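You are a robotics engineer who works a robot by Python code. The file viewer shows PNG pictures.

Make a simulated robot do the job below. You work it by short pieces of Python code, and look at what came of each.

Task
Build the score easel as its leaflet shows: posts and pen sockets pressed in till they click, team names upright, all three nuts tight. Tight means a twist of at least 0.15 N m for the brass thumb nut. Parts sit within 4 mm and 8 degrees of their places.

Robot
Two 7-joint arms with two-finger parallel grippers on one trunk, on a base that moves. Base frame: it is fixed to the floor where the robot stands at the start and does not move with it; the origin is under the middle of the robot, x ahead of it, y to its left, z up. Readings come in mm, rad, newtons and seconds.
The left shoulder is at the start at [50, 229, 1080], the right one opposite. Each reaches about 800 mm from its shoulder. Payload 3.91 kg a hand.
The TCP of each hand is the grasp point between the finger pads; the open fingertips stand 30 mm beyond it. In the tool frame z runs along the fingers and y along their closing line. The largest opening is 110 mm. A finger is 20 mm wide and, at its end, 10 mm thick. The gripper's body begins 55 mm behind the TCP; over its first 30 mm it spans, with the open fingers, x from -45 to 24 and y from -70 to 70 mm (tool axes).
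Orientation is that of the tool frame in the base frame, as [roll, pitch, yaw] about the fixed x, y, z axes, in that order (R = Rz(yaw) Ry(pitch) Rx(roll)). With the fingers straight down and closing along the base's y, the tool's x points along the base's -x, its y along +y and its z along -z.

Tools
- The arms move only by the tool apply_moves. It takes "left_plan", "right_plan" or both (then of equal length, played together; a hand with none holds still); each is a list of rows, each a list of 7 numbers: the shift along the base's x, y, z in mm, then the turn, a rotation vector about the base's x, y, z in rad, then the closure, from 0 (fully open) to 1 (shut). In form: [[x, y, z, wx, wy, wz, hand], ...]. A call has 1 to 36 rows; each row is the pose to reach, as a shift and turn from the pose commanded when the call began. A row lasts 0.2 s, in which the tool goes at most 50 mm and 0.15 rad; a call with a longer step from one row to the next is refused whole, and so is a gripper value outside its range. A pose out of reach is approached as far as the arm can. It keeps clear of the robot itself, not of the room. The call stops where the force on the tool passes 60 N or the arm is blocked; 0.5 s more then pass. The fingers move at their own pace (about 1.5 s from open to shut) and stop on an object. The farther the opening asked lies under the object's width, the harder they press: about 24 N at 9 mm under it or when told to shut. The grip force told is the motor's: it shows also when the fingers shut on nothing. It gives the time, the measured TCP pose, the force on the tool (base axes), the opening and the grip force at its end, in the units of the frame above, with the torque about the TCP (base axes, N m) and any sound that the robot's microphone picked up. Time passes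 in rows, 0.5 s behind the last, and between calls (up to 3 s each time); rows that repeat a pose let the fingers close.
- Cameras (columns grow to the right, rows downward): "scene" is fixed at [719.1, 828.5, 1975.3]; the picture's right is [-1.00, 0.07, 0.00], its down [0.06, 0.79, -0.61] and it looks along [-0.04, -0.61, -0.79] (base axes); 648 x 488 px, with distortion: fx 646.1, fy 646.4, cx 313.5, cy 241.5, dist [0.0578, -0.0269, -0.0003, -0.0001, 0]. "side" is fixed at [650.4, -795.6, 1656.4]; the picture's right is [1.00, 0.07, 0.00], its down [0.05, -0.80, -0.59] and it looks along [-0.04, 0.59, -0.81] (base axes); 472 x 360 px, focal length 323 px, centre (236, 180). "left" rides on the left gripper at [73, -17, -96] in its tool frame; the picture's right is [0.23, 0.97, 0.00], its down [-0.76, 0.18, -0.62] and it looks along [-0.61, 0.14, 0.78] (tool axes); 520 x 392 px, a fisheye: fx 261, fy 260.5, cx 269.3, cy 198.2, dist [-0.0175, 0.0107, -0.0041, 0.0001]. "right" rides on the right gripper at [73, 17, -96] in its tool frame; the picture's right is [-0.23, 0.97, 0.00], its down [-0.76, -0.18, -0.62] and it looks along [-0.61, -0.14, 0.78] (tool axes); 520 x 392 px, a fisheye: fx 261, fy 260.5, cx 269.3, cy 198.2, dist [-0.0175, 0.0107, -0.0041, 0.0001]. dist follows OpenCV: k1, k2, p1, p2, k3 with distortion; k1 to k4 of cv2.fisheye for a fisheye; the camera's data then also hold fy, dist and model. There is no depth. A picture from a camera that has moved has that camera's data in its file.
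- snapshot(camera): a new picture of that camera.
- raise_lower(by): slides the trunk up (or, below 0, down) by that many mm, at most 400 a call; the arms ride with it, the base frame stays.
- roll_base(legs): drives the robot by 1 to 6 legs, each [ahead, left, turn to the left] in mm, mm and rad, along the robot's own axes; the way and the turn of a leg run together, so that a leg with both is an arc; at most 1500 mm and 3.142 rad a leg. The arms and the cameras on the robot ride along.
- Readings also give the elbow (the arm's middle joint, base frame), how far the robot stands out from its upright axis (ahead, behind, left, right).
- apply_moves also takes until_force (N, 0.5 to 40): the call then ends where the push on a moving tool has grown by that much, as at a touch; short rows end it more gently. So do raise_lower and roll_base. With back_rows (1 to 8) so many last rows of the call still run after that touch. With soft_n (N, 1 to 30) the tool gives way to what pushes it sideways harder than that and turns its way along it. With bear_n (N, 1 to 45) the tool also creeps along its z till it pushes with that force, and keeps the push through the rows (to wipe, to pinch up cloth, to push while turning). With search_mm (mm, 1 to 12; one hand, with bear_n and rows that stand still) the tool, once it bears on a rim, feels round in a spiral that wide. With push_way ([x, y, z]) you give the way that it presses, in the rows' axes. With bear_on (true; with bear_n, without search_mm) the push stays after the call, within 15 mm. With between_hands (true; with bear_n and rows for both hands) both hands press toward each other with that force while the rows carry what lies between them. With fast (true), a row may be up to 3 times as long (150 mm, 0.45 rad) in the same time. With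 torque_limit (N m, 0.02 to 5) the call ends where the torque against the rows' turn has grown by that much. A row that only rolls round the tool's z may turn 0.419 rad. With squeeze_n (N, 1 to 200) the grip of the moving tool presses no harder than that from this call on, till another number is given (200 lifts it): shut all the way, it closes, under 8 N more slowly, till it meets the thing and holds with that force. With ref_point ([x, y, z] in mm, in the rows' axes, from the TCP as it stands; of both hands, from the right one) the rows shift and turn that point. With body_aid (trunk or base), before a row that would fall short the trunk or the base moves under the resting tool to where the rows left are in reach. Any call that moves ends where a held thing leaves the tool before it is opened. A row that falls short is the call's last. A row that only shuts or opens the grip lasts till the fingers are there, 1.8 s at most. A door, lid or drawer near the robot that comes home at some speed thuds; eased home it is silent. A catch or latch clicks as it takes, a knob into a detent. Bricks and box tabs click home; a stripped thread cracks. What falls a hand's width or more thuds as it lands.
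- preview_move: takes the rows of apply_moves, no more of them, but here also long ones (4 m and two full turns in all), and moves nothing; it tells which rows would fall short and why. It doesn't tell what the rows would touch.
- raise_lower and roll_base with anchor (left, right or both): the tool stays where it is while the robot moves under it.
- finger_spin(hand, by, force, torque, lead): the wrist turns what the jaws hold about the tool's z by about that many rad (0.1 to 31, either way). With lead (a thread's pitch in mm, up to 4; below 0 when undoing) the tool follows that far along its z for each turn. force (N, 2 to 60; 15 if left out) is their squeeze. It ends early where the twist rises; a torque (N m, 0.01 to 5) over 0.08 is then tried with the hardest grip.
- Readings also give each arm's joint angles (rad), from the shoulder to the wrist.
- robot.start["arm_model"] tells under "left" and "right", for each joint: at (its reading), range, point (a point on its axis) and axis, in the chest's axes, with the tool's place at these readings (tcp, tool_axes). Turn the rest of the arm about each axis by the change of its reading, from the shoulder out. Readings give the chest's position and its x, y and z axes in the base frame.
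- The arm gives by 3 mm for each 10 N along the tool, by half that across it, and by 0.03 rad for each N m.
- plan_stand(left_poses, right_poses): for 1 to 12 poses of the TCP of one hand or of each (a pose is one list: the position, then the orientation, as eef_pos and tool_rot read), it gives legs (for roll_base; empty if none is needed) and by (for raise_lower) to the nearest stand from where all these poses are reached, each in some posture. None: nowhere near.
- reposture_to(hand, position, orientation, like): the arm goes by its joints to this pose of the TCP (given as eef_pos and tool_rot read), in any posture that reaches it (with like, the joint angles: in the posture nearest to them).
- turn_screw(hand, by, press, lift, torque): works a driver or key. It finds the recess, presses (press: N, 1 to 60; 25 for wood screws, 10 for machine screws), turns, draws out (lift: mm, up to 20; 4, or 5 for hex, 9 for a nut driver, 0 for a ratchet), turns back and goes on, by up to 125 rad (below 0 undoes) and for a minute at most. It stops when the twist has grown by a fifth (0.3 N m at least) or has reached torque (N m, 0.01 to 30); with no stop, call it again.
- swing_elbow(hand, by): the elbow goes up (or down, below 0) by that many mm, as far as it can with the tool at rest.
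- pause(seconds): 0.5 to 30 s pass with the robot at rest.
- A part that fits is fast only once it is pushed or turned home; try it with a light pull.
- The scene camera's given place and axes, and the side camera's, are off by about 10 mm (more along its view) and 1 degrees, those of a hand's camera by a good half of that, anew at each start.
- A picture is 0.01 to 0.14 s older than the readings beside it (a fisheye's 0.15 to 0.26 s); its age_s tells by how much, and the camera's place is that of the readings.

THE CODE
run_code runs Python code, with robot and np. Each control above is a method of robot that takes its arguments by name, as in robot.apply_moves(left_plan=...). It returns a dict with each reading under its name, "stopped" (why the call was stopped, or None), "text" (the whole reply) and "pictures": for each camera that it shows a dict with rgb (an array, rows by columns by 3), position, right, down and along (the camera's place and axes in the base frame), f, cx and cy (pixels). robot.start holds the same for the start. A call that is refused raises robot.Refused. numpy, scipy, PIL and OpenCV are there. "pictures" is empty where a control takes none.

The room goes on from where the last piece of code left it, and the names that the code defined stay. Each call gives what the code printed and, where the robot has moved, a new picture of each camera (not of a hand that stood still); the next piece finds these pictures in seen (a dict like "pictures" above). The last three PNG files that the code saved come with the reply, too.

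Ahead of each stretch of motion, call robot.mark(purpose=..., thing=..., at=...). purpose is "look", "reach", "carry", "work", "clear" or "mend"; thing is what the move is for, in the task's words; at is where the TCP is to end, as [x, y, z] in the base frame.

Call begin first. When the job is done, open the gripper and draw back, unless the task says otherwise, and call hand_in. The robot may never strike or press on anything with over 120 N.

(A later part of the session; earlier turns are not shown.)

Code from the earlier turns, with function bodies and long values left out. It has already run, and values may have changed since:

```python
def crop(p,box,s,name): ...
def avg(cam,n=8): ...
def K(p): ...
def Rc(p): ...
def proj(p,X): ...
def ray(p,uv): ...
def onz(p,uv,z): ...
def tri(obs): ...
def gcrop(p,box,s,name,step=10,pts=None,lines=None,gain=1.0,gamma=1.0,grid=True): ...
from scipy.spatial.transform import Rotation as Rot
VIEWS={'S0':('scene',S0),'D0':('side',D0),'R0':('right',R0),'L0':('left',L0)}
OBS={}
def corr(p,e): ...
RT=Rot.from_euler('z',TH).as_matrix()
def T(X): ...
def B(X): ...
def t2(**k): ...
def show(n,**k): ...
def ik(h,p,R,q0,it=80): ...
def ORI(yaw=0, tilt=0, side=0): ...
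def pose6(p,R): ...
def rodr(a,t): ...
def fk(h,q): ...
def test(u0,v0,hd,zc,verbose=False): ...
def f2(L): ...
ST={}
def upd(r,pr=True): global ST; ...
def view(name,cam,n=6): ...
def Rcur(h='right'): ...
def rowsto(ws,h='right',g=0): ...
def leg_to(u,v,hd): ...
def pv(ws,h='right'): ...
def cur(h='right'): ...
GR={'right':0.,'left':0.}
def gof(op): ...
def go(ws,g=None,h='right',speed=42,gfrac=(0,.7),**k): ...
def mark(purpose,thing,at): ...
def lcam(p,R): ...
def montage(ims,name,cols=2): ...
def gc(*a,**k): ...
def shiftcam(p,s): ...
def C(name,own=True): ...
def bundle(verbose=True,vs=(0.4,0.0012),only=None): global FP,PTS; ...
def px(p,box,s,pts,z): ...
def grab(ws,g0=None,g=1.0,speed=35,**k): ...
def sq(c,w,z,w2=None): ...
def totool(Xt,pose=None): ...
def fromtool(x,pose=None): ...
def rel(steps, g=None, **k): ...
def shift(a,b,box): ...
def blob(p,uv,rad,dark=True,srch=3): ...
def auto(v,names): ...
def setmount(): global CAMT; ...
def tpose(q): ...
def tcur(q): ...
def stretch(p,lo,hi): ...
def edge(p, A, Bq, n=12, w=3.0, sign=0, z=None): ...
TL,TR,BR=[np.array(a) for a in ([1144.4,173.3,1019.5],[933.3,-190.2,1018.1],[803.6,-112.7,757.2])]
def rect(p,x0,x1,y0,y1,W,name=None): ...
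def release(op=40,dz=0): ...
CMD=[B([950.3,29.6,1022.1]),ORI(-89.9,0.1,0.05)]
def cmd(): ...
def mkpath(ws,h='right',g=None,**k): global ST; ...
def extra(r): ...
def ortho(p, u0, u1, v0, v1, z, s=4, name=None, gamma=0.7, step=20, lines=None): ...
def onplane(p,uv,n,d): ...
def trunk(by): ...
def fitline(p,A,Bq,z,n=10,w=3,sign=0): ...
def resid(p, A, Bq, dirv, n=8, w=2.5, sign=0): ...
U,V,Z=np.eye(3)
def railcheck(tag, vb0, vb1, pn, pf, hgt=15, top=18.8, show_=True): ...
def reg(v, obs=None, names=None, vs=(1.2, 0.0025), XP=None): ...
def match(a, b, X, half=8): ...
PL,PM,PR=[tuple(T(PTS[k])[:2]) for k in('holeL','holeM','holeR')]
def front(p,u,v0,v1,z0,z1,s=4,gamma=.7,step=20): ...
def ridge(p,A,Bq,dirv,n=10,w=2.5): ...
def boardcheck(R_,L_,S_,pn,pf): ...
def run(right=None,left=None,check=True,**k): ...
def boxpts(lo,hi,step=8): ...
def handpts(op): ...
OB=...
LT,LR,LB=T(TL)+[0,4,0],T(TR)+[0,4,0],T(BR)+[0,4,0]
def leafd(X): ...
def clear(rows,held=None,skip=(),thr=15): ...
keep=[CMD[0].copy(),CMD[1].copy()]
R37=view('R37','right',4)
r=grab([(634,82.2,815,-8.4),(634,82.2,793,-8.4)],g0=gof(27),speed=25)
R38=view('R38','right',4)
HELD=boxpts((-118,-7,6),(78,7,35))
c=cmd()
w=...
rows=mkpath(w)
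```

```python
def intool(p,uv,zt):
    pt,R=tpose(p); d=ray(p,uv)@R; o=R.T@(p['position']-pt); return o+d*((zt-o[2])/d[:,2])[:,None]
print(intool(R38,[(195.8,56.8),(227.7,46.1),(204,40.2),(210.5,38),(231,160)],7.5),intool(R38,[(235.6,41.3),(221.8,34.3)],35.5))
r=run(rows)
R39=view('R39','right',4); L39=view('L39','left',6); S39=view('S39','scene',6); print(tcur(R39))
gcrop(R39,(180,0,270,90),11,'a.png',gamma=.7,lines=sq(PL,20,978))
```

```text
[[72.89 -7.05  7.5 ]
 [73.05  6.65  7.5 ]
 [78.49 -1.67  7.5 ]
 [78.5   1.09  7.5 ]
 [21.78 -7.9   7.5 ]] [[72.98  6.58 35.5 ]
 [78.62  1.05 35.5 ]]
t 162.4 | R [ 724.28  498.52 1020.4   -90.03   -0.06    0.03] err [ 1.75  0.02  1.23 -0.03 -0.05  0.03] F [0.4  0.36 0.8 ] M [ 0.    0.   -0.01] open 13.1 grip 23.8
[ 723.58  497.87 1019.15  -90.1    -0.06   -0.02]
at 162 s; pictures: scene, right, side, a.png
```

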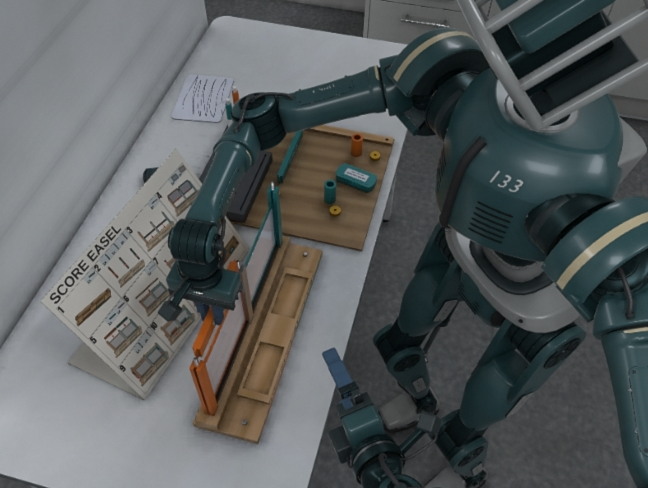

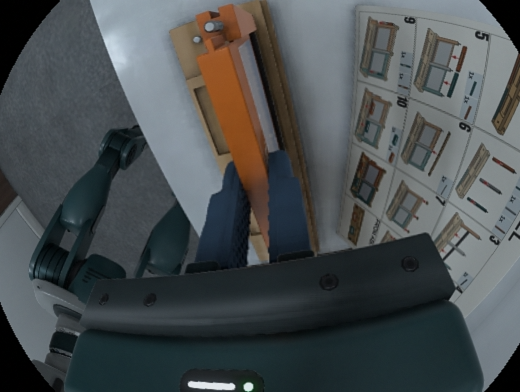

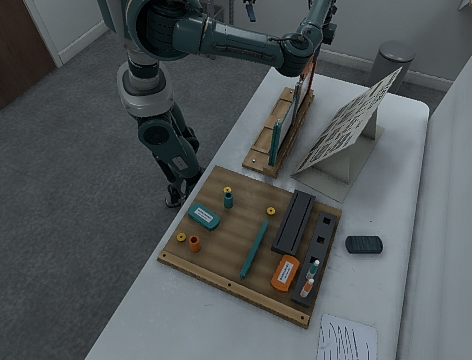

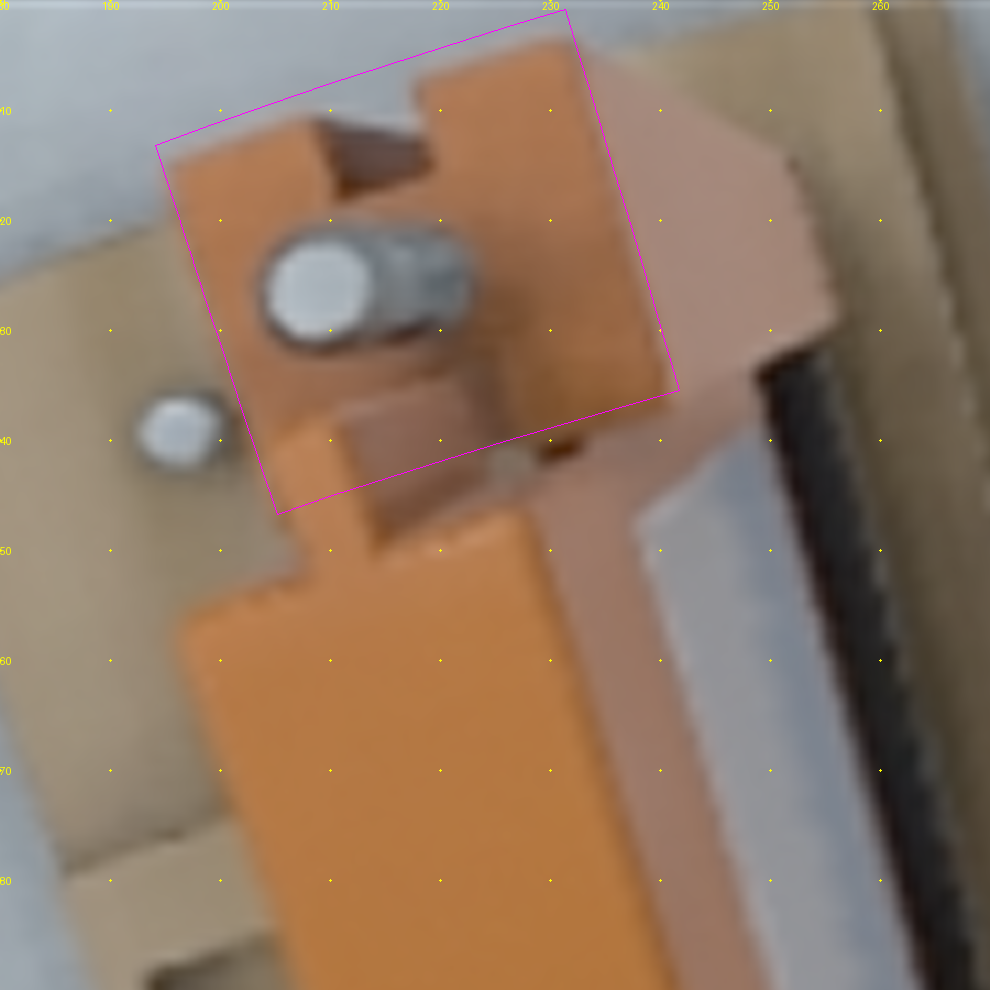

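```python
def hdrcheck(R_,S_,pn,pf,xend,xz=7.5):
    tc=tcur(R_); zt=tc[2]-xz; v=tc[1]; uc=pn[0]
    pu=resid(R_,(uc+10,pn[1]-8,978),(uc+10,pn[1]+8,978),U,8,2.5); pu2=resid(R_,(uc-10,pn[1]+2,978),(uc-10,pn[1]+8,978),U,5,2.5)
    pv_=resid(R_,(uc+3.5,pn[1]-10,978),(uc+8.5,pn[1]-10,978),V,5,3.5); pv2=resid(R_,(uc+3.5,pn[1]+10,978),(uc+8.5,pn[1]+10,978),V,5,3.5)
    h1=resid(R_,(uc-7,v+xend-20,zt),(uc-7,v+xend-4,zt),U,8,6); h0=resid(R_,(uc-7,v+26,zt),(uc-7,v+40,zt),U,8,6)
    he=resid(R_,(uc-6,v+xend,zt),(uc-3,v+xend,zt),V,5,3)
    b1=resid(R_,(745,v+20,792.3),(745,v+90,792.3),U,10,2.5); b0=resid(R_,(745,v-120,792.3),(745,v-60,792.3),U,10,2.5)
    print(tc,'\n post u',pu,pu2,'v',pv_,pv2,'| bar -u edge',h1,h0,'end',he,'| beam',b1,b0)
    pc=(pu[0]+pu2[0])/2
    print(' near du',h1[0]+(-.15)-pc,' gap',(pn[1]-10+pv_[0])-(v+xend+he[0]),' bar yaw slope',(h1[0]-h0[0])/(xend-12-33),'tool slope',np.tan(np.radians(-90-tc[3])),'beam slope',(b1[0]-b0[0])/145)
    vn=pn[1]-12; vf=pf[1]+12
    print(' S: bar low -u',[resid(S_,(uc-7,a,zt-28),(uc-7,a+25,zt-28),U,8,1.6) for a in(vn-32,vf+5)],'grooves',ridge(S_,(pn[0],pn[1]+9,930),(pn[0],pn[1]+9,965),U,8,1.5),ridge(S_,(pf[0],pf[1]+9,955),(pf[0],pf[1]+9,970),U,8,1.5))
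hdrcheck(R39,S39,PL,PM,73)
gcrop(S39,(180,240,260,380),8,'a.png',gamma=.7)
```

```text
[ 723.58  497.87 1019.15  -90.1    -0.06   -0.02] 
 post u (-0.2, 0.08) (-0.11, 0.08) v (-1.05, 0.25) (-1.12, 0.01) | bar -u edge (0.02, 0.03) (0.09, 0.07) end (0.3, 0.06) | beam (0.06, 0.18) (-0.41, 0.4)
 near du 0.024999999999999994  gap 0.5790249086405765  bar yaw slope -0.0024999999999999996 tool slope 0.001662886025304046 beam slope 0.0032413793103448275
 S: bar low -u [(2.69, 0.02), (1.75, 0.27)] grooves (1.8, 0.1) (-1.75, 1.36)
at 162 s; pictures: a.png
```

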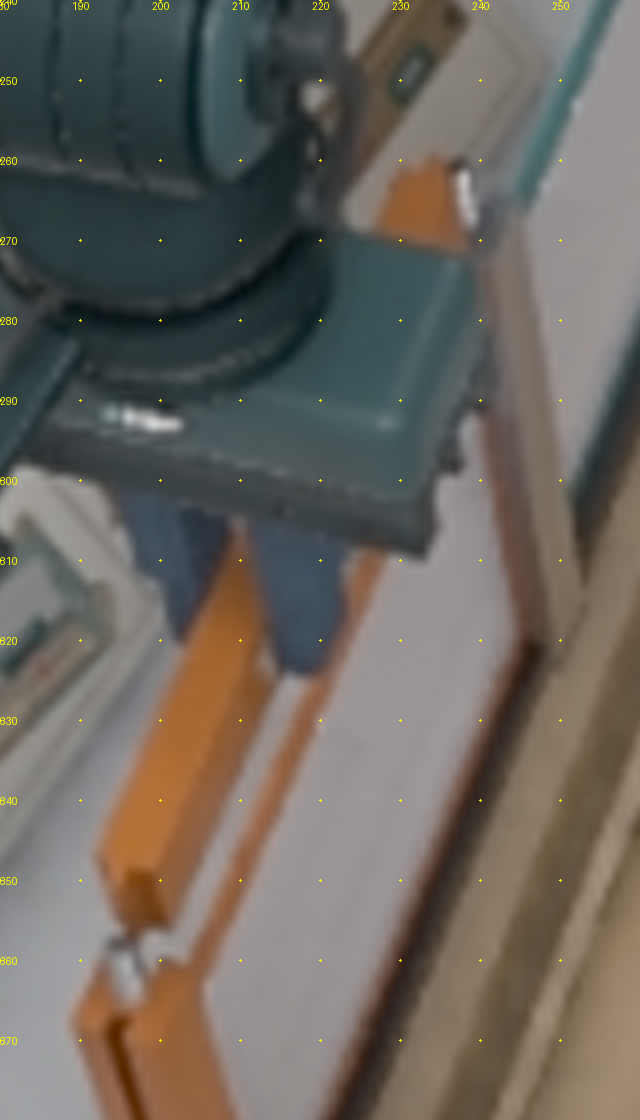

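```python
dx,dy,dyaw=-0.1,-0.9,-0.2
r=rel([(dx,dy,-2,dyaw),(dx,dy,-4,dyaw)]+[(dx,dy,-z,dyaw) for z in range(7,44,3)],until_force=5)
```

```text
t 166.0 | R [722.49 497.02 983.   -90.09   0.11   0.03] err [ 0.05 -0.59  0.01  0.11  0.12  0.03] F [-0.15 -0.48  1.2 ] M [-0.    0.01  0.  ] open 13.1 grip 23.5
   >> stopped in row 15 (right hand): the force on the tool changed by as much as was asked; the commanded pose now lies on the row's line, as far along as the tool got
at 166 s; pictures: scene, right, side
```

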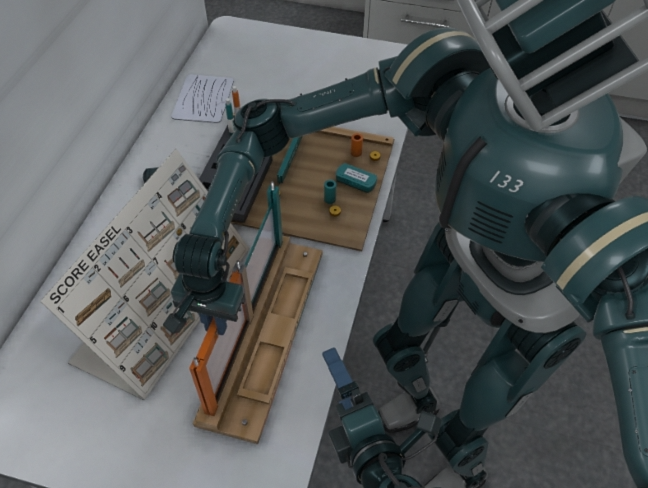

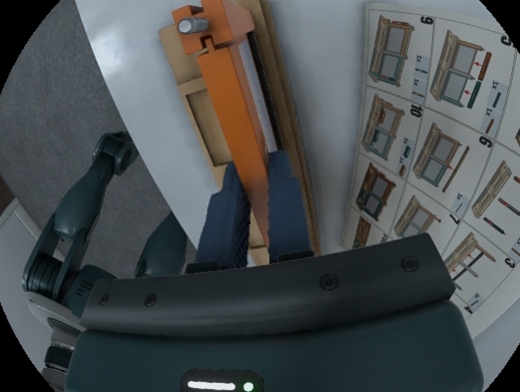

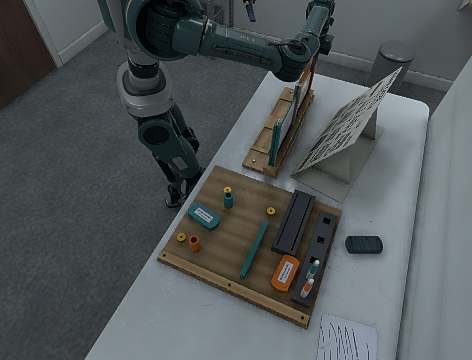

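```python
c=cmd(); mark('clear','TEAM A name bar',(c[0],c[1],1045))
release(30)
w=[(c[0],c[1],1020,-90.2),(730,440,1052,-90.2),(755,120,1050,-90.2),(778,-40,980,-90.2),(782.4,-115,880,-90.2),(782.4,-119.5,835,-90.2)]
rows=mkpath(w); clear(rows,skip=('easel',),thr=20)
mark('reach','TEAM B name bar',(782.4,-119.5,793))
r=run(rows)
R40=view('R40','right',4); R40=reg('R40',names=['cap2','sockT']); print(tcur(R40))
print('-u edge',resid(R40,(775.8,-55,785.5),(775.8,-100,785.5),U,8,4),resid(R40,(775.8,-160,785.5),(775.8,-210,785.5),U,8,3),'end',resid(R40,(776.5,-47,785.5),(780,-47,785.5),V,4,3),'rack',resid(R40,(816,-60,780),(816,-110,780),U,8,6))
```

```text
t 166.6 | R [722.39 496.98 983.   -90.09   0.11   0.03] err [-0.04 -0.62  0.    0.11  0.12  0.03] F [-0.63 -0.02 -0.5 ] M [-0.01 -0.03  0.  ] open 30.0 grip 0.1
rows 21 close: {('hand', 'studR'): (19.6, 10.0)}
t 171.1 | R [ 784.   -120.51  835.1   -90.09    0.11    0.03] err [ 1.4  -0.89  0.09  0.1   0.1   0.03] F [-0.06 -0.13 -0.1 ] M [-0.    0.03  0.04] open 30.0 grip 0.0
R40 cap2 [271.  265.7] [-2.35  0.07]
R40 sockT [ 24.9 109.6] [ 1.34 -1.38]
R40 reg [ 1.19  0.57 -1.63] [ 0.16  0.1  -0.42] res [ 0.3 -0.2 -0.2  0.1]
[ 785.44 -120.24  837.08  -89.64   -0.09   -0.07]
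-u edge (1.87, 0.04) (2.24, 0.26) end (1.26, 0.54) rack (0.88, 2.54)
at 171 s; pictures: scene, right, side
```

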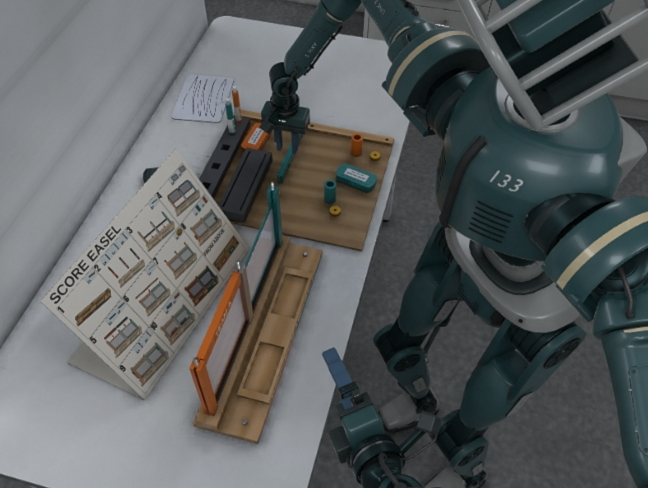

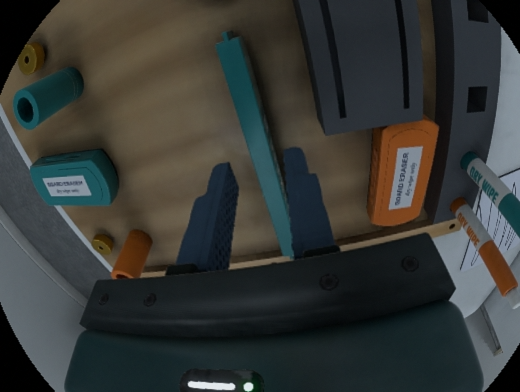

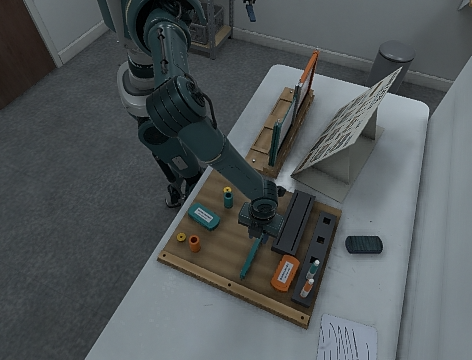

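```python
OBS['R40'].pop('cap2')
r=grab([(782.6,-119.2,815,-90.2),(782.6,-119.2,793,-90.2)],g0=gof(26),speed=25)
assert 12<r['right_opening']<17
R41=view('R41','right',4); print(tcur(R41),shift(R38,R41,(190,25,240,70)))
c=cmd(); mark('carry','TEAM B name bar',(722,289.6,983))
w=[(c[0],c[1],835,-90.2),(765,-70,980,-90.2),(735,60,1060,-90.2),(721.5,230,1064,-90.2),(721.5,289.6,1052,-90.2),(721.5,289.6,1019,-90.2)]
rows=mkpath(w); clear(rows,HELD,skip=('table',),thr=22)
r=run(rows)
R42=view('R42','right',4); S42=view('S42','scene',6)
sh=shift(R39,R42,(190,45,228,70)); print(sh)
gcrop(R42,(180,0,270,90),11,'a.png',gamma=.7,lines=sq(PM,20,978))
hdrcheck(R42,S42,PM,PR,73)
```

```text
t 173.0 | R [ 782.83 -118.16  793.4   -90.09    0.11   -0.03] err [ 0.2   0.91  0.35  0.1   0.1  -0.03] F [ 0.15  0.16 -0.1 ] M [0.   0.   0.01] open 13.0 grip 23.8
[ 782.55 -119.62  792.39  -90.21    0.12   -0.04] [-2.86  1.49  0.66]
rows 17 close: {('hand', 'rackB'): (14.8, 0.0), ('held', 'studR'): (1.5, 17.0), ('held', 'studM'): (2.7, 16.0), ('held', 'easel'): (5.0, 17.0), ('hand', 'easel'): (10.0, 17.0)}
t 176.8 | R [ 722.32  290.01 1018.6   -90.09    0.11   -0.03] err [ 0.72  0.36 -0.35  0.1   0.1  -0.03] F [-0.73  0.27 -0.4 ] M [-0.06  0.01  0.04] open 13.0 grip 24.1
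[ 0.85 -1.7   0.4 ]
[ 721.61  289.28 1018.65  -90.09    0.17   -0.02] 
 post u (-0.65, 0.08) (0.21, 0.15) v (1.64, 0.01) (0.73, 0.17) | bar -u edge (-1.19, 0.04) (-1.23, 0.07) end (0.43, 0.26) | beam (-0.41, 0.44) (-0.42, 0.65)
 near du -1.1199999999999999  gap 3.2612787555613636  bar yaw slope 0.0014285714285714299 tool slope 0.0015452265443442422 beam slope 6.896551724137937e-05
 S: bar low -u [(-2.6, 0.31), (-0.64, 0.48)] grooves (-3.22, 0.02) (-3.36, 2.22)
at 177 s; pictures: scene, right, side, a.png
```

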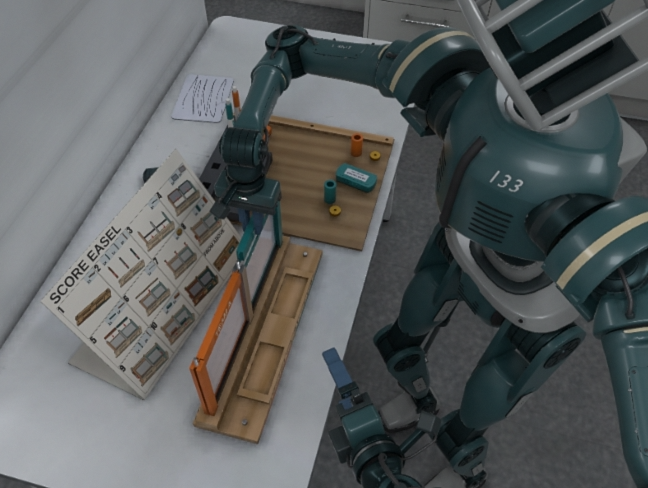

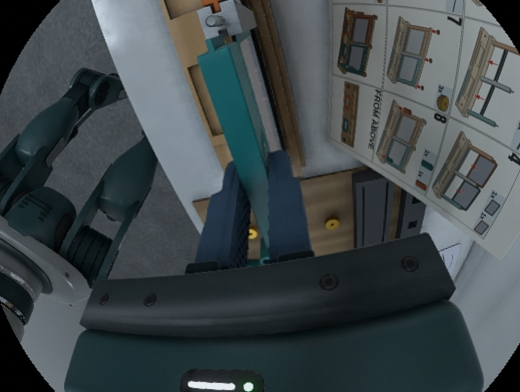

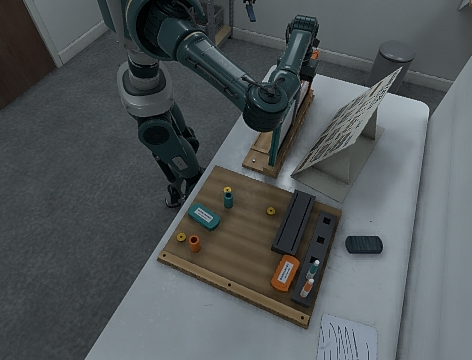

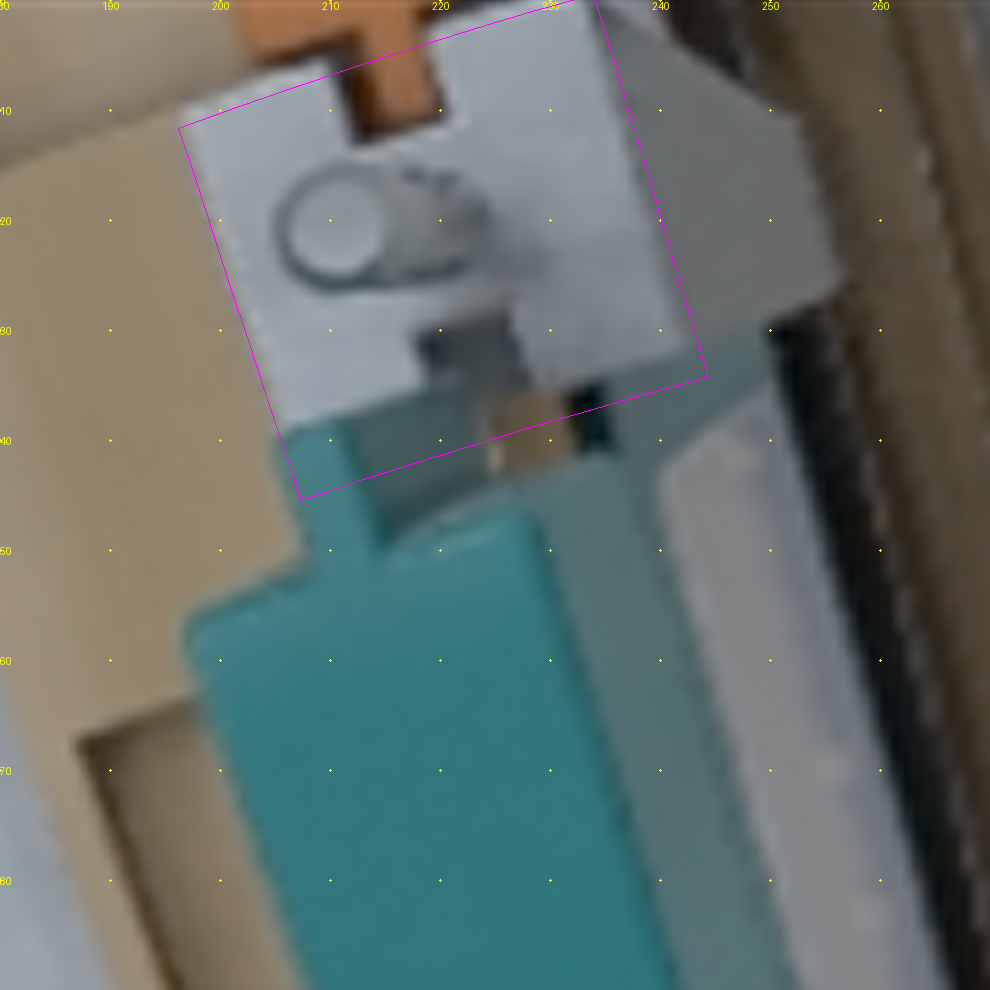

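```python
dx,dy,dyaw=0.7,1.4,-0.05
r=rel([(dx,dy,-2,dyaw),(dx,dy,-4,dyaw)]+[(dx,dy,-z,dyaw) for z in range(7,44,3)],until_force=5)
```

```text
t 180.3 | R [721.63 291.03 984.2  -90.09   0.11   0.03] err [-0.67 -0.02  0.01  0.15  0.1   0.04] F [ 0.32 -0.31  1.4 ] M [-0.02 -0.02  0.01] open 13.0 grip 24.6
   >> stopped in row 15 (right hand): the force on the tool changed by as much as was asked; the commanded pose now lies on the row's line, as far along as the tool got
at 180 s; pictures: scene, right, side
```

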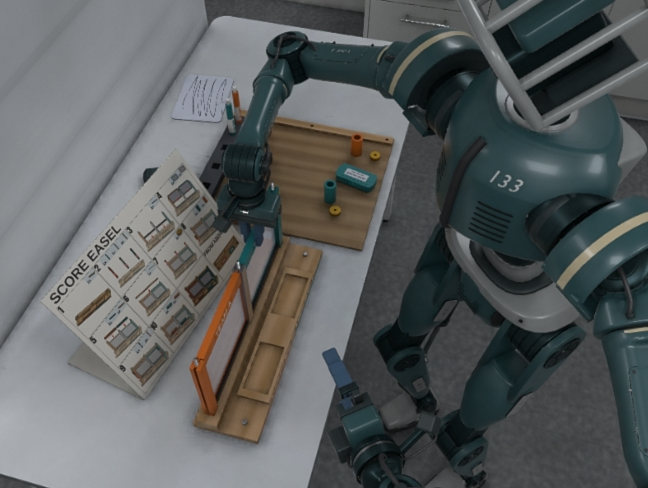

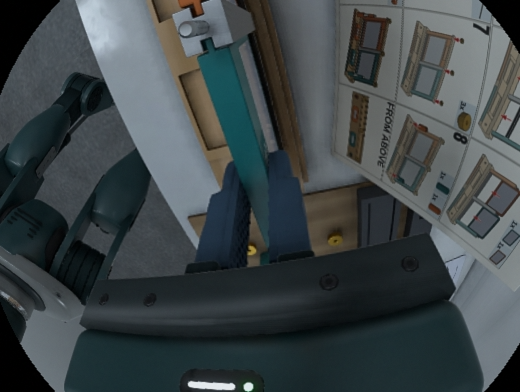

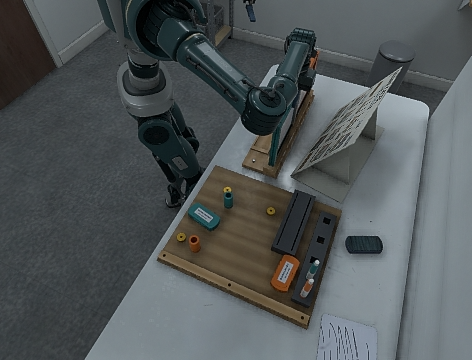

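```python
c=cmd(); mark('clear','TEAM B name bar',(c[0],c[1],1045))
release(30)
w=[(c[0],c[1],1020,-90.2),(730,190,1055,-105),(735,-20,1020,-140),(712,-220,910,-172),(704,-265,860,-180.2),(704,-265,832,-180.2)]
rows=mkpath(w,g=gof(44)); clear(rows,skip=('easel',),thr=20)
print(robot.preview_move(right_plan=mkpath(w+[(704,-265,791,-180.2)]))['text'])
mark('reach','cap bar',(704,-265,791.3))
r=run(rows); print(r['right_joint angles'],T(r['right_elbow']))
R43=view('R43','right',4); print(tcur(R43))
ortho(R43,530,820,-310,-220,767.7,4.5,'a.png')
```

```text
t 180.9 | R [721.76 290.97 984.1  -90.09   0.11  -0.03] err [-0.54 -0.08 -0.1   0.15  0.1  -0.03] F [-0.3   0.53  0.  ] M [-0.03 -0.    0.01] open 30.2 grip 0.0
rows 19 close: {}
every row is in reach
t 185.2 | R [ 701.55 -266.47  831.2  -179.99   -0.11    0.03] err [  -2.16   -1.3    -0.7  -359.81   -0.1     0.03] F [-0.36  0.4  -0.5 ] M [ 0.03  0.01 -0.01] open 43.7 grip 0.0
[1.417, 2.058, -2.45, 1.375, -1.15, 0.613, -0.206] [ 528.2  -213.29 1261.7 ]
[ 702.29 -266.71  830.05  179.84   -0.07   -0.06]
at 185 s; pictures: scene, right, side, a.png
```

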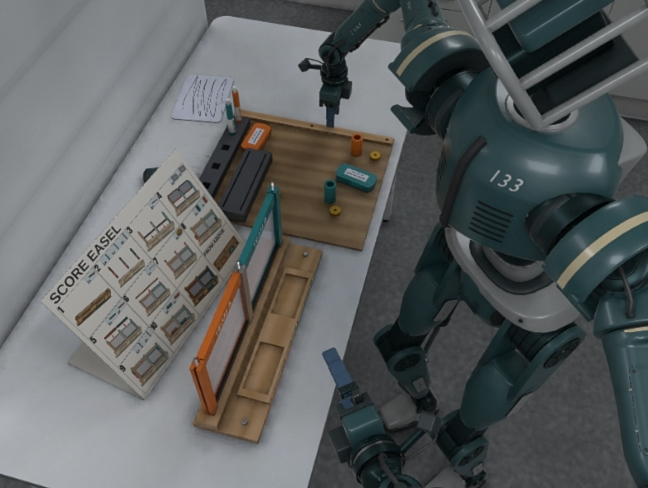

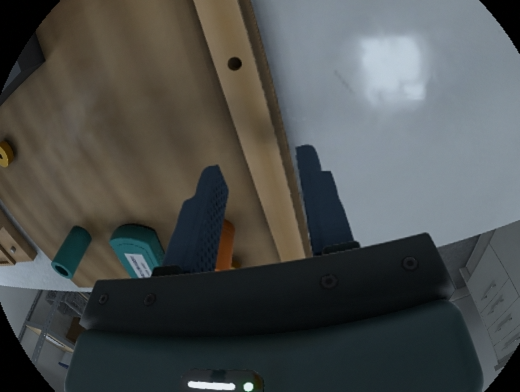

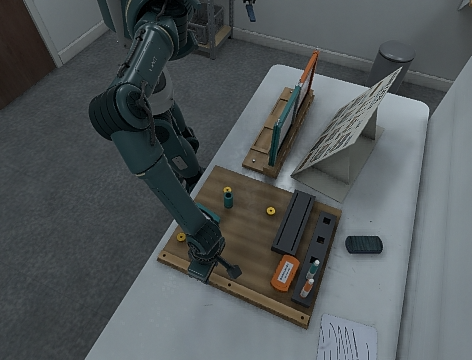

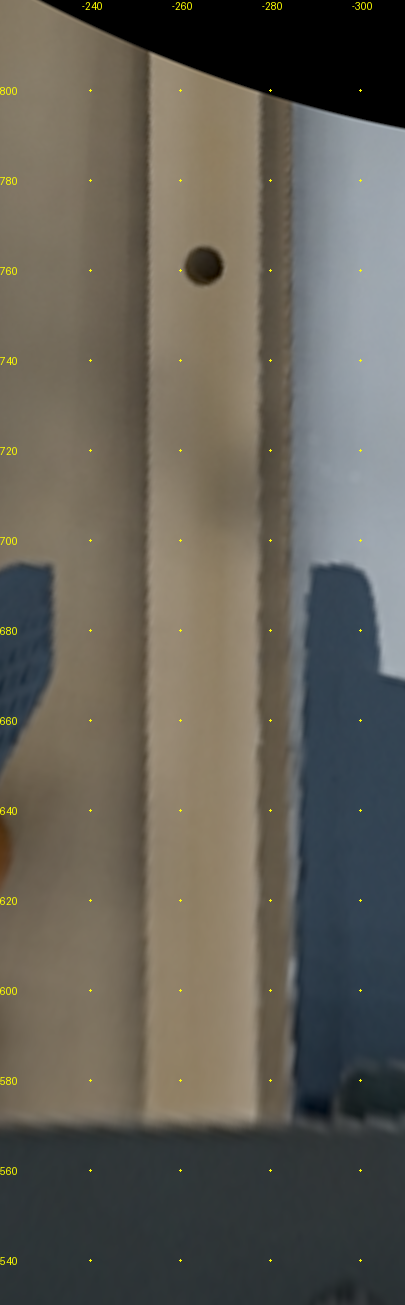

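```python
r=grab([(704.3,-264.8,812,-180.3),(704.3,-264.8,791.5,-180.3)],g0=gof(38),speed=25)
R44=view('R44','right',4); print(tcur(R44))
h=blob(R44,(234,72),7.5,srch=15); print(h,intool(R44,[h],23.5))
HELD=boxpts((-168,-13,23),(280,13,33),12)
c=cmd(); c[3]=-180.3
w=[(c[0],c[1],830,-180.3),(708,-245,950,-178),(720,-130,1035,-140),(722,60,1052,-98),(722.5,250,1052,-90.2),(722.5,318.3,1046,-90.2),(722.5,318.3,1037,-90.2)]
rows=mkpath(w,wsp=6); clear(rows,HELD,skip=('table',),thr=25); print(robot.preview_move(right_plan=rows)['text'])
```

```text
t 187.2 | R [ 704.03 -263.34  790.2   179.73   -0.11    0.15] err [-0.24  1.28 -1.14  0.02 -0.1   0.13] F [-0.24 -0.51 -0.1 ] M [-0.02 -0.01  0.  ] open 23.5 grip 24.1
[ 704.49 -265.04  790.33  179.64   -0.13    0.1 ]
(228.43640598531903, 80.85439017504235) [[55.77 -0.49 23.5 ]]
rows 26 close: {('held', 'rackP'): (7.8, 1.0), ('held', 'penO'): (7.7, 4.0), ('held', 'studR'): (3.0, 26.0), ('held', 'studM'): (3.0, 26.0), ('hand', 'studR'): (22.2, 21.0), ('held', 'studL'): (3.0, 26.0), ('held', 'easel'): (25.0, 26.0)}
every row is in reach
at 187 s; pictures: scene, right, side
```

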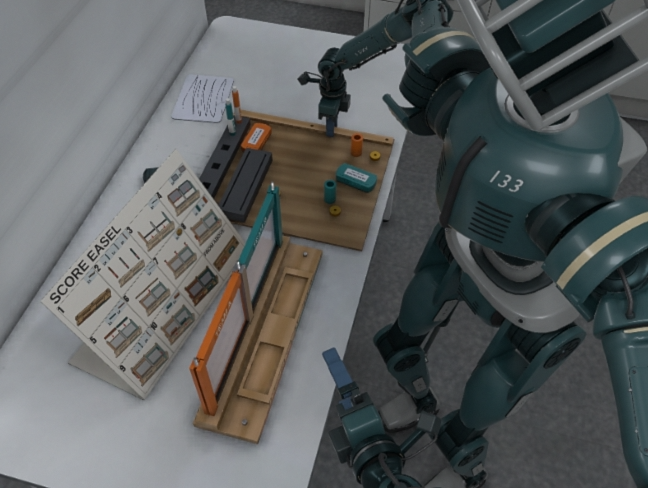

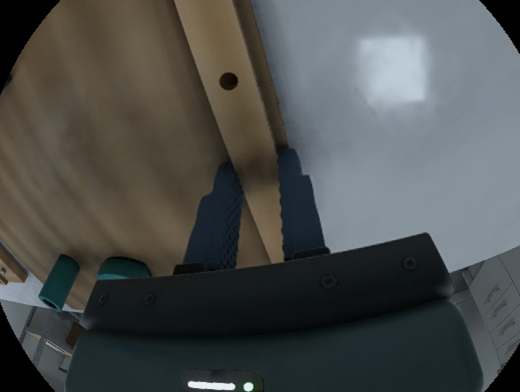

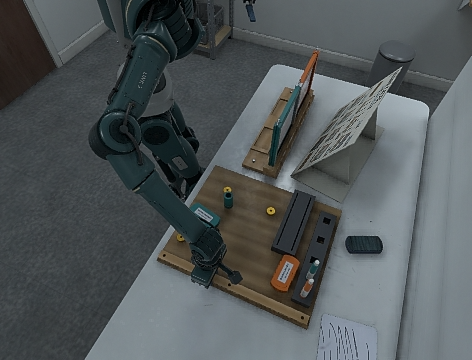

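```python
w=[(c[0],c[1],830,-180.3),(c[0],c[1],945,-180.3),(712,-215,1010,-165),(722,-110,1052,-132),(722,60,1064,-98),(722.5,250,1064,-90.2),(722.5,318.3,1058,-90.2),(722.5,318.3,1045,-90.2)]
rows=mkpath(w,wsp=6); clear(rows,HELD,skip=('table',),thr=25)
mark('carry','cap bar',(722.5,318.3,1011))
r=run(rows)
R45=view('R45','right',4); L45=view('L45','left',8); S45=view('S45','scene',8); print(tcur(R45),blob(R45,h,7.5))
gcrop(R45,(160,0,330,200),6,'a.png',gamma=.7)
gcrop(L45,(215,10,295,240),5.5,'b.png',gamma=.8)
gcrop(S45,(175,160,295,380),6,'c.png',gamma=.7)
```

```text
rows 27 close: {('held', 'rackP'): (7.8, 1.0), ('held', 'studL'): (11.0, 27.0), ('held', 'studM'): (11.0, 27.0), ('held', 'studR'): (11.0, 27.0)}
t 193.1 | R [ 721.9   317.93 1042.2   -90.61   -0.34    0.03] err [-0.53 -0.33 -2.46 -0.36 -0.3   0.03] F [-0.09 -0.03 -0.6 ] M [-0.03 -0.    0.01] open 23.5 grip 23.9
[ 722.    317.3  1043.46  -90.61   -0.3    -0.02] (227.9506192959583, 81.88616362451108)
at 193 s; pictures: scene, right, side, a.png, b.png, c.png
```

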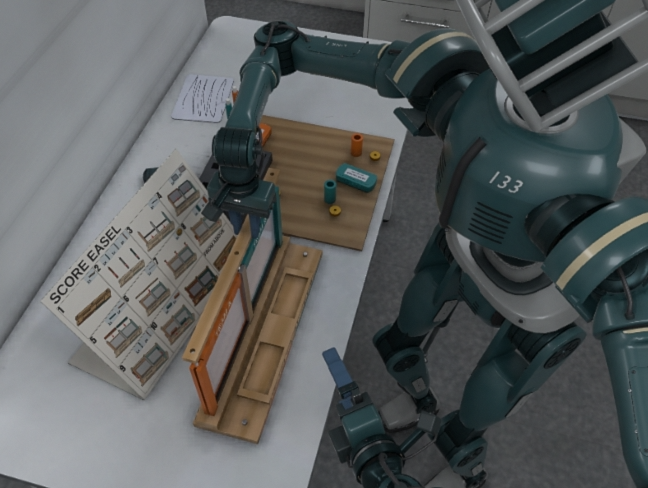

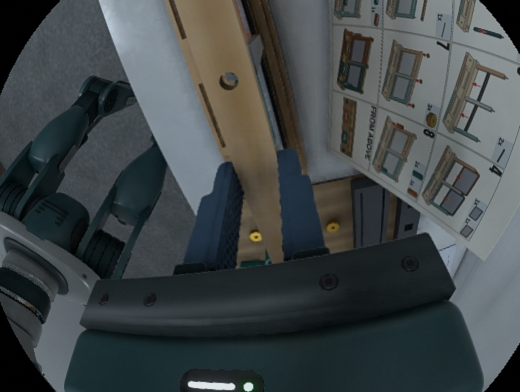

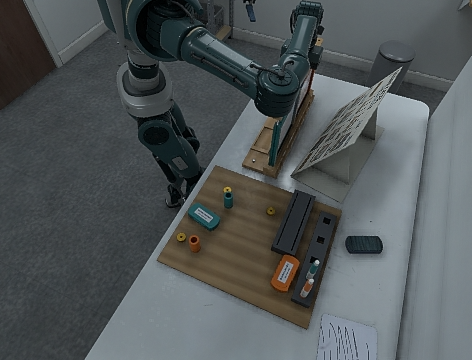

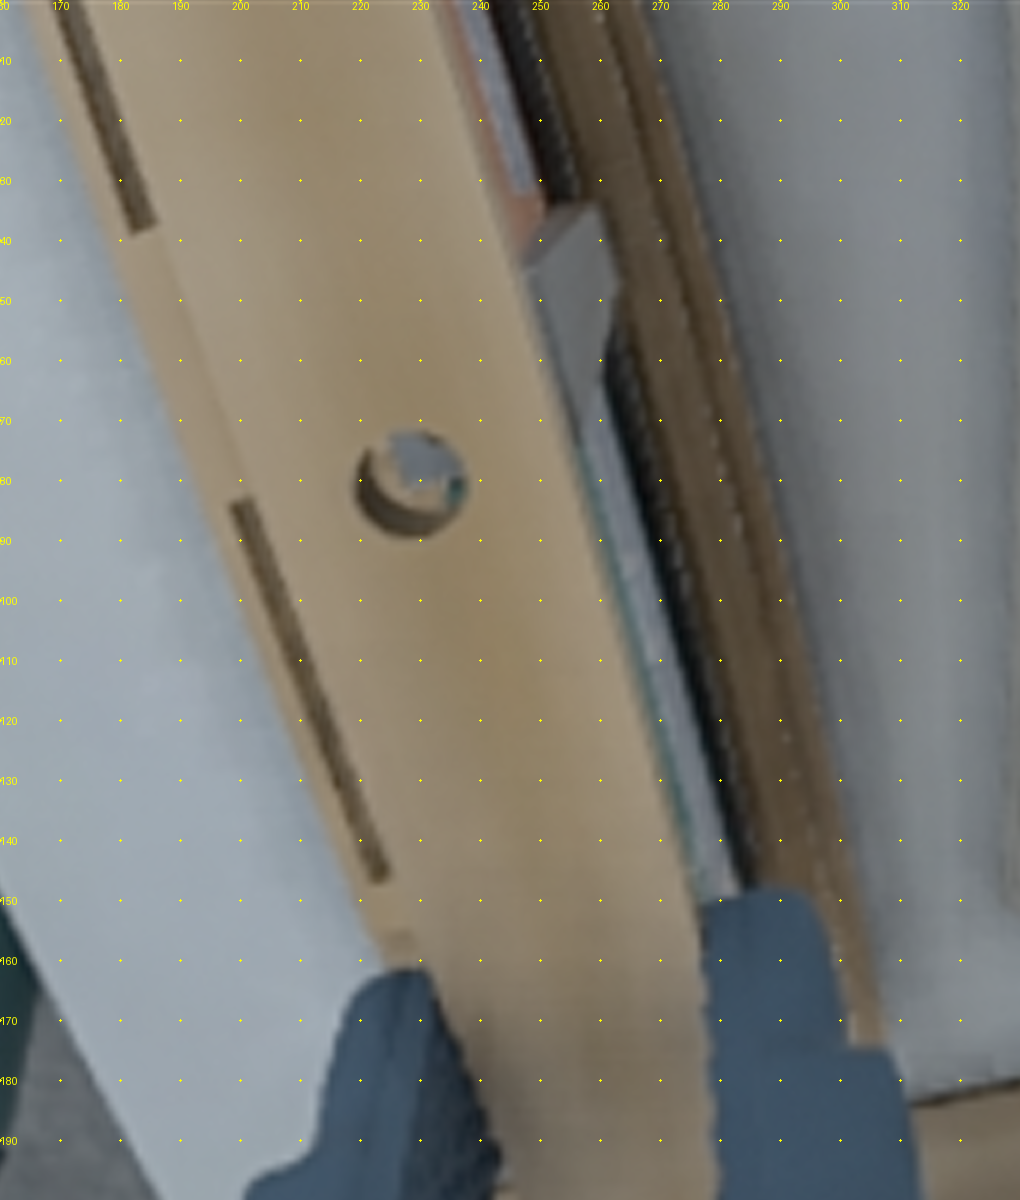

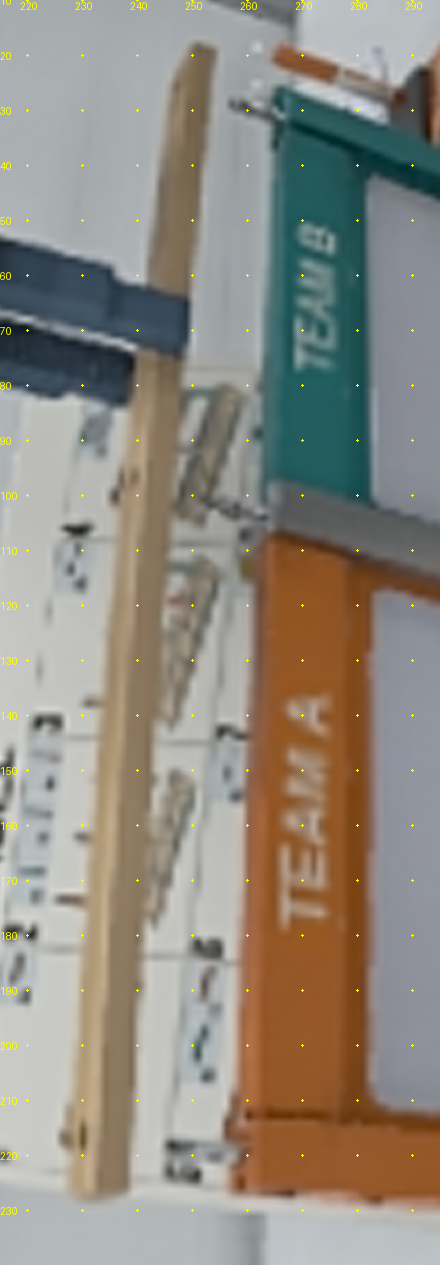

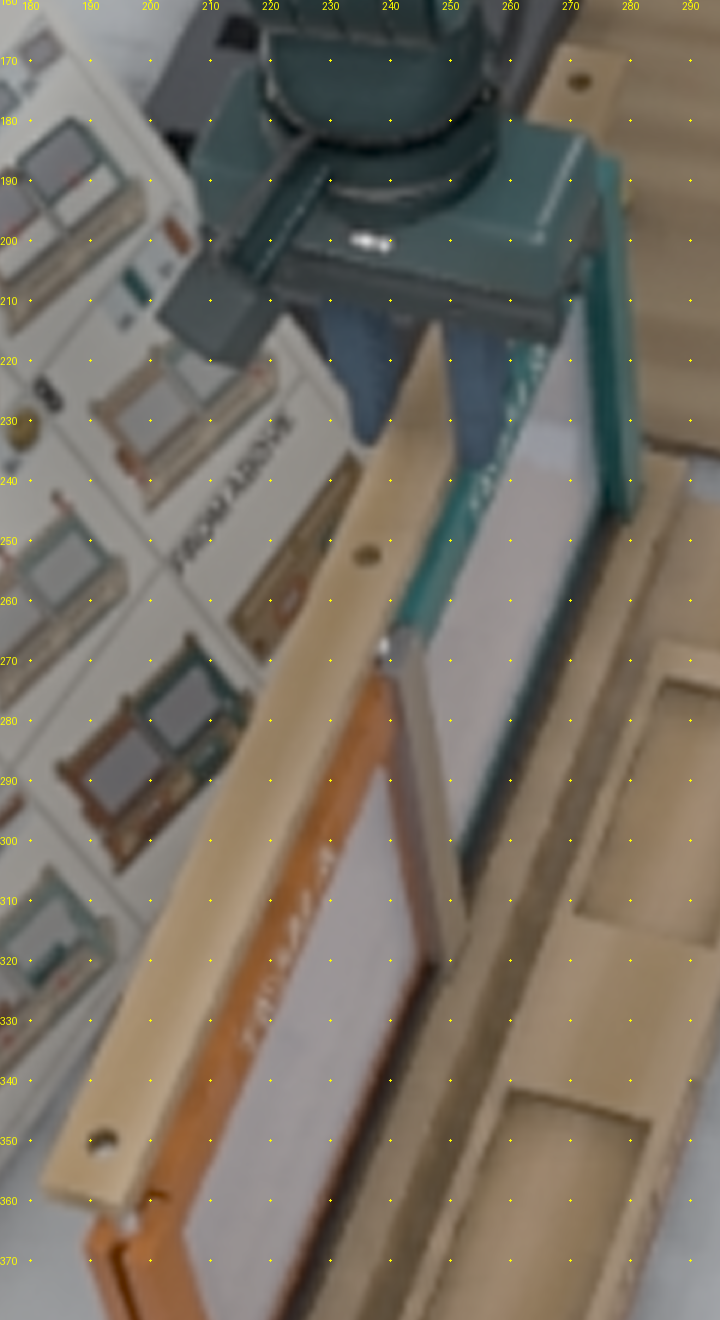

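```python
def capcheck(R_,L_,S_):
    tc=tcur(R_); zt=tc[2]-23.3; print(tc,'bar top z',zt)
    zz=[resid(L_,(711,v-25,zt-10),(711,v+15,zt-10),Z,10,3.5) for v in(560,440,200)]; z2=[resid(L_,(735,v-25,zt),(735,v+15,zt),Z,10,3.5) for v in(560,440,200)]; print('L low edge',zz,'back top',z2)
    e=[resid(R_,(711,v,zt),(711,v+14,zt),U,8,6) for v in(338,355,380,395)]; print('R bar -u',e)
    b=[resid(R_,(745,v,792.3),(745,v+50,792.3),U,10,2.5) for v in(215,290,360)]; print('R beam',b)
    print('R post +v edge',resid(R_,(733,PM[1]+10,830),(733,PM[1]+10,930),V,8,2.5),'-v edge',resid(R_,(733,PM[1]-10,830),(733,PM[1]-10,930),V,8,2.5),'hole',T(onz(R_,[(228.4,80.7)],zt)))
    for nm,pp in(('L',PL),('M',PM),('R',PR)):
        uv=blob(S_,proj(S_,B([*pp,zt]))[0],2.1,srch=3); print('S hole',nm,np.round(uv,2),T(onz(S_,[uv],zt))[0,:2]-pp)
capcheck(R45,L45,S45)
Sx=dict(S45); Sx['f32']=VIEWS['S39'][1]['f32']
for S_,nm,pp in((S42,'L',PL),(S39,'R',PR)):
    print(nm,'post +u,+v edge',resid(S_,(pp[0]+10,pp[1]+10,930),(pp[0]+10,pp[1]+10,970),U,10,1.5),'-u,-v',resid(S_,(pp[0]-10,pp[1]-10,930),(pp[0]-10,pp[1]-10,970),U,10,1.5),'groove',ridge(S_,(pp[0],pp[1]+9,930),(pp[0],pp[1]+9,965),U,8,1.5))
ims=[]
for p,pp in((S42,PL),(S39,PM),(S39,PR)):
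    u,w_=np.round(proj(p,B([*pp,990]))[0]); ims.append(gc(p,(u-12,w_-12,u+12,w_+12),18,gamma=.7,pts=B([[*pp,999.5],[*pp,978]]),lines=sq(pp,20,978)))
montage(ims,'a.png',3)
```

```text
[ 722.    317.3  1043.46  -90.61   -0.3    -0.02] bar top z 1020.1574274368006
L low edge [(3.79, 0.66), (-0.53, 7.12), (2.68, 0.08)] back top [(-0.23, 5.7), (3.29, 0.44), (2.69, 0.47)]
R bar -u [(-1.56, 0.05), (-1.44, 0.07), (-1.18, 0.04), (-1.14, 0.02)]
R beam [(2.8, 0.25), (0.07, 0.4), (0.19, 0.28)]
R post +v edge (0.95, 0.09) -v edge (1.76, 0.63) hole [[ 722.09  373.26 1020.16]]
S hole L [191.93 349.86] [ 3.48 -4.18]
S hole M [236.16 252.57] [ 1.19 -3.47]
S hole R [271.64 173.64] [-0.22 -2.68]
L post +u,+v edge (0.21, 0.16) -u,-v (1.04, 0.33) groove (1.8, 0.08)
R post +u,+v edge (-0.34, 0.51) -u,-v (0.56, 0.67) groove (0.06, 0.23)
at 193 s; pictures: a.png
```

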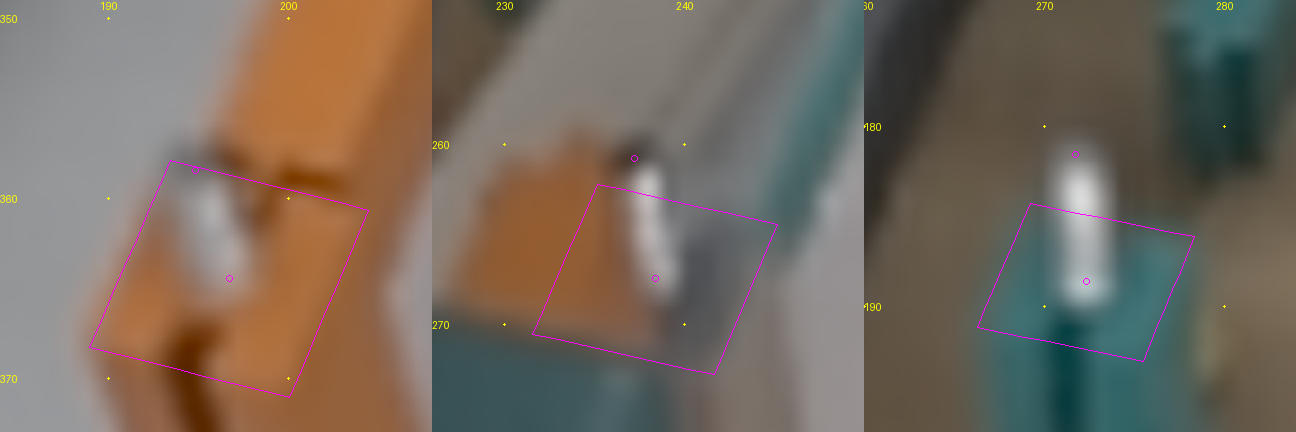

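```python
r=rel([(.3,1.2,-5,.18),(.4,1.8,-10.5,.25)])
R46=view('R46','right',4); L46=view('L46','left',8); S46=view('S46','scene',8)
capcheck(R46,L46,S46)
tc=tcur(R46); ms=[gc(R46,(213,66,243,96),16,gamma=.8)]
for pp in (PL,PR):
    u,w_=np.round(proj(S46,B([*pp,1000]))[0]); ms.append(gc(S46,(u-15,w_-15,u+15,w_+15),16,gamma=.7))
montage(ms,'a.png',3)
```

```text
t 193.9 | R [ 722.48  319.84 1033.7   -89.98   -0.29   -0.03] err [-0.35 -0.22 -0.46  0.02 -0.25 -0.04] F [-0.2  -0.92 -1.5 ] M [-0.02  0.    0.02] open 23.5 grip 23.9
[ 722.17  319.46 1033.32  -90.15   -0.25    0.  ] bar top z 1010.0156638632454
L low edge [(3.46, 1.38), (1.57, 3.7), (4.01, 0.38)] back top [(3.74, 1.49), (3.62, 3.55), (3.28, 0.19)]
R bar -u [(-1.51, 0.08), (-1.61, 0.04), (-1.54, 0.02), (-1.58, 0.08)]
R beam [(0.2, 2.46), (-0.73, 0.3), (-0.86, 0.18)]
R post +v edge (1.79, 0.2) -v edge (4.19, 0.53) hole [[ 721.83  375.41 1010.02]]
S hole L [193.07 353.98] [ 2.35 -2.23]
S hole M [236.01 256.49] [ 1.95 -1.73]
S hole R [270.53 177.26] [ 2.41 -1.52]
at 194 s; pictures: scene, right, side, a.png
```

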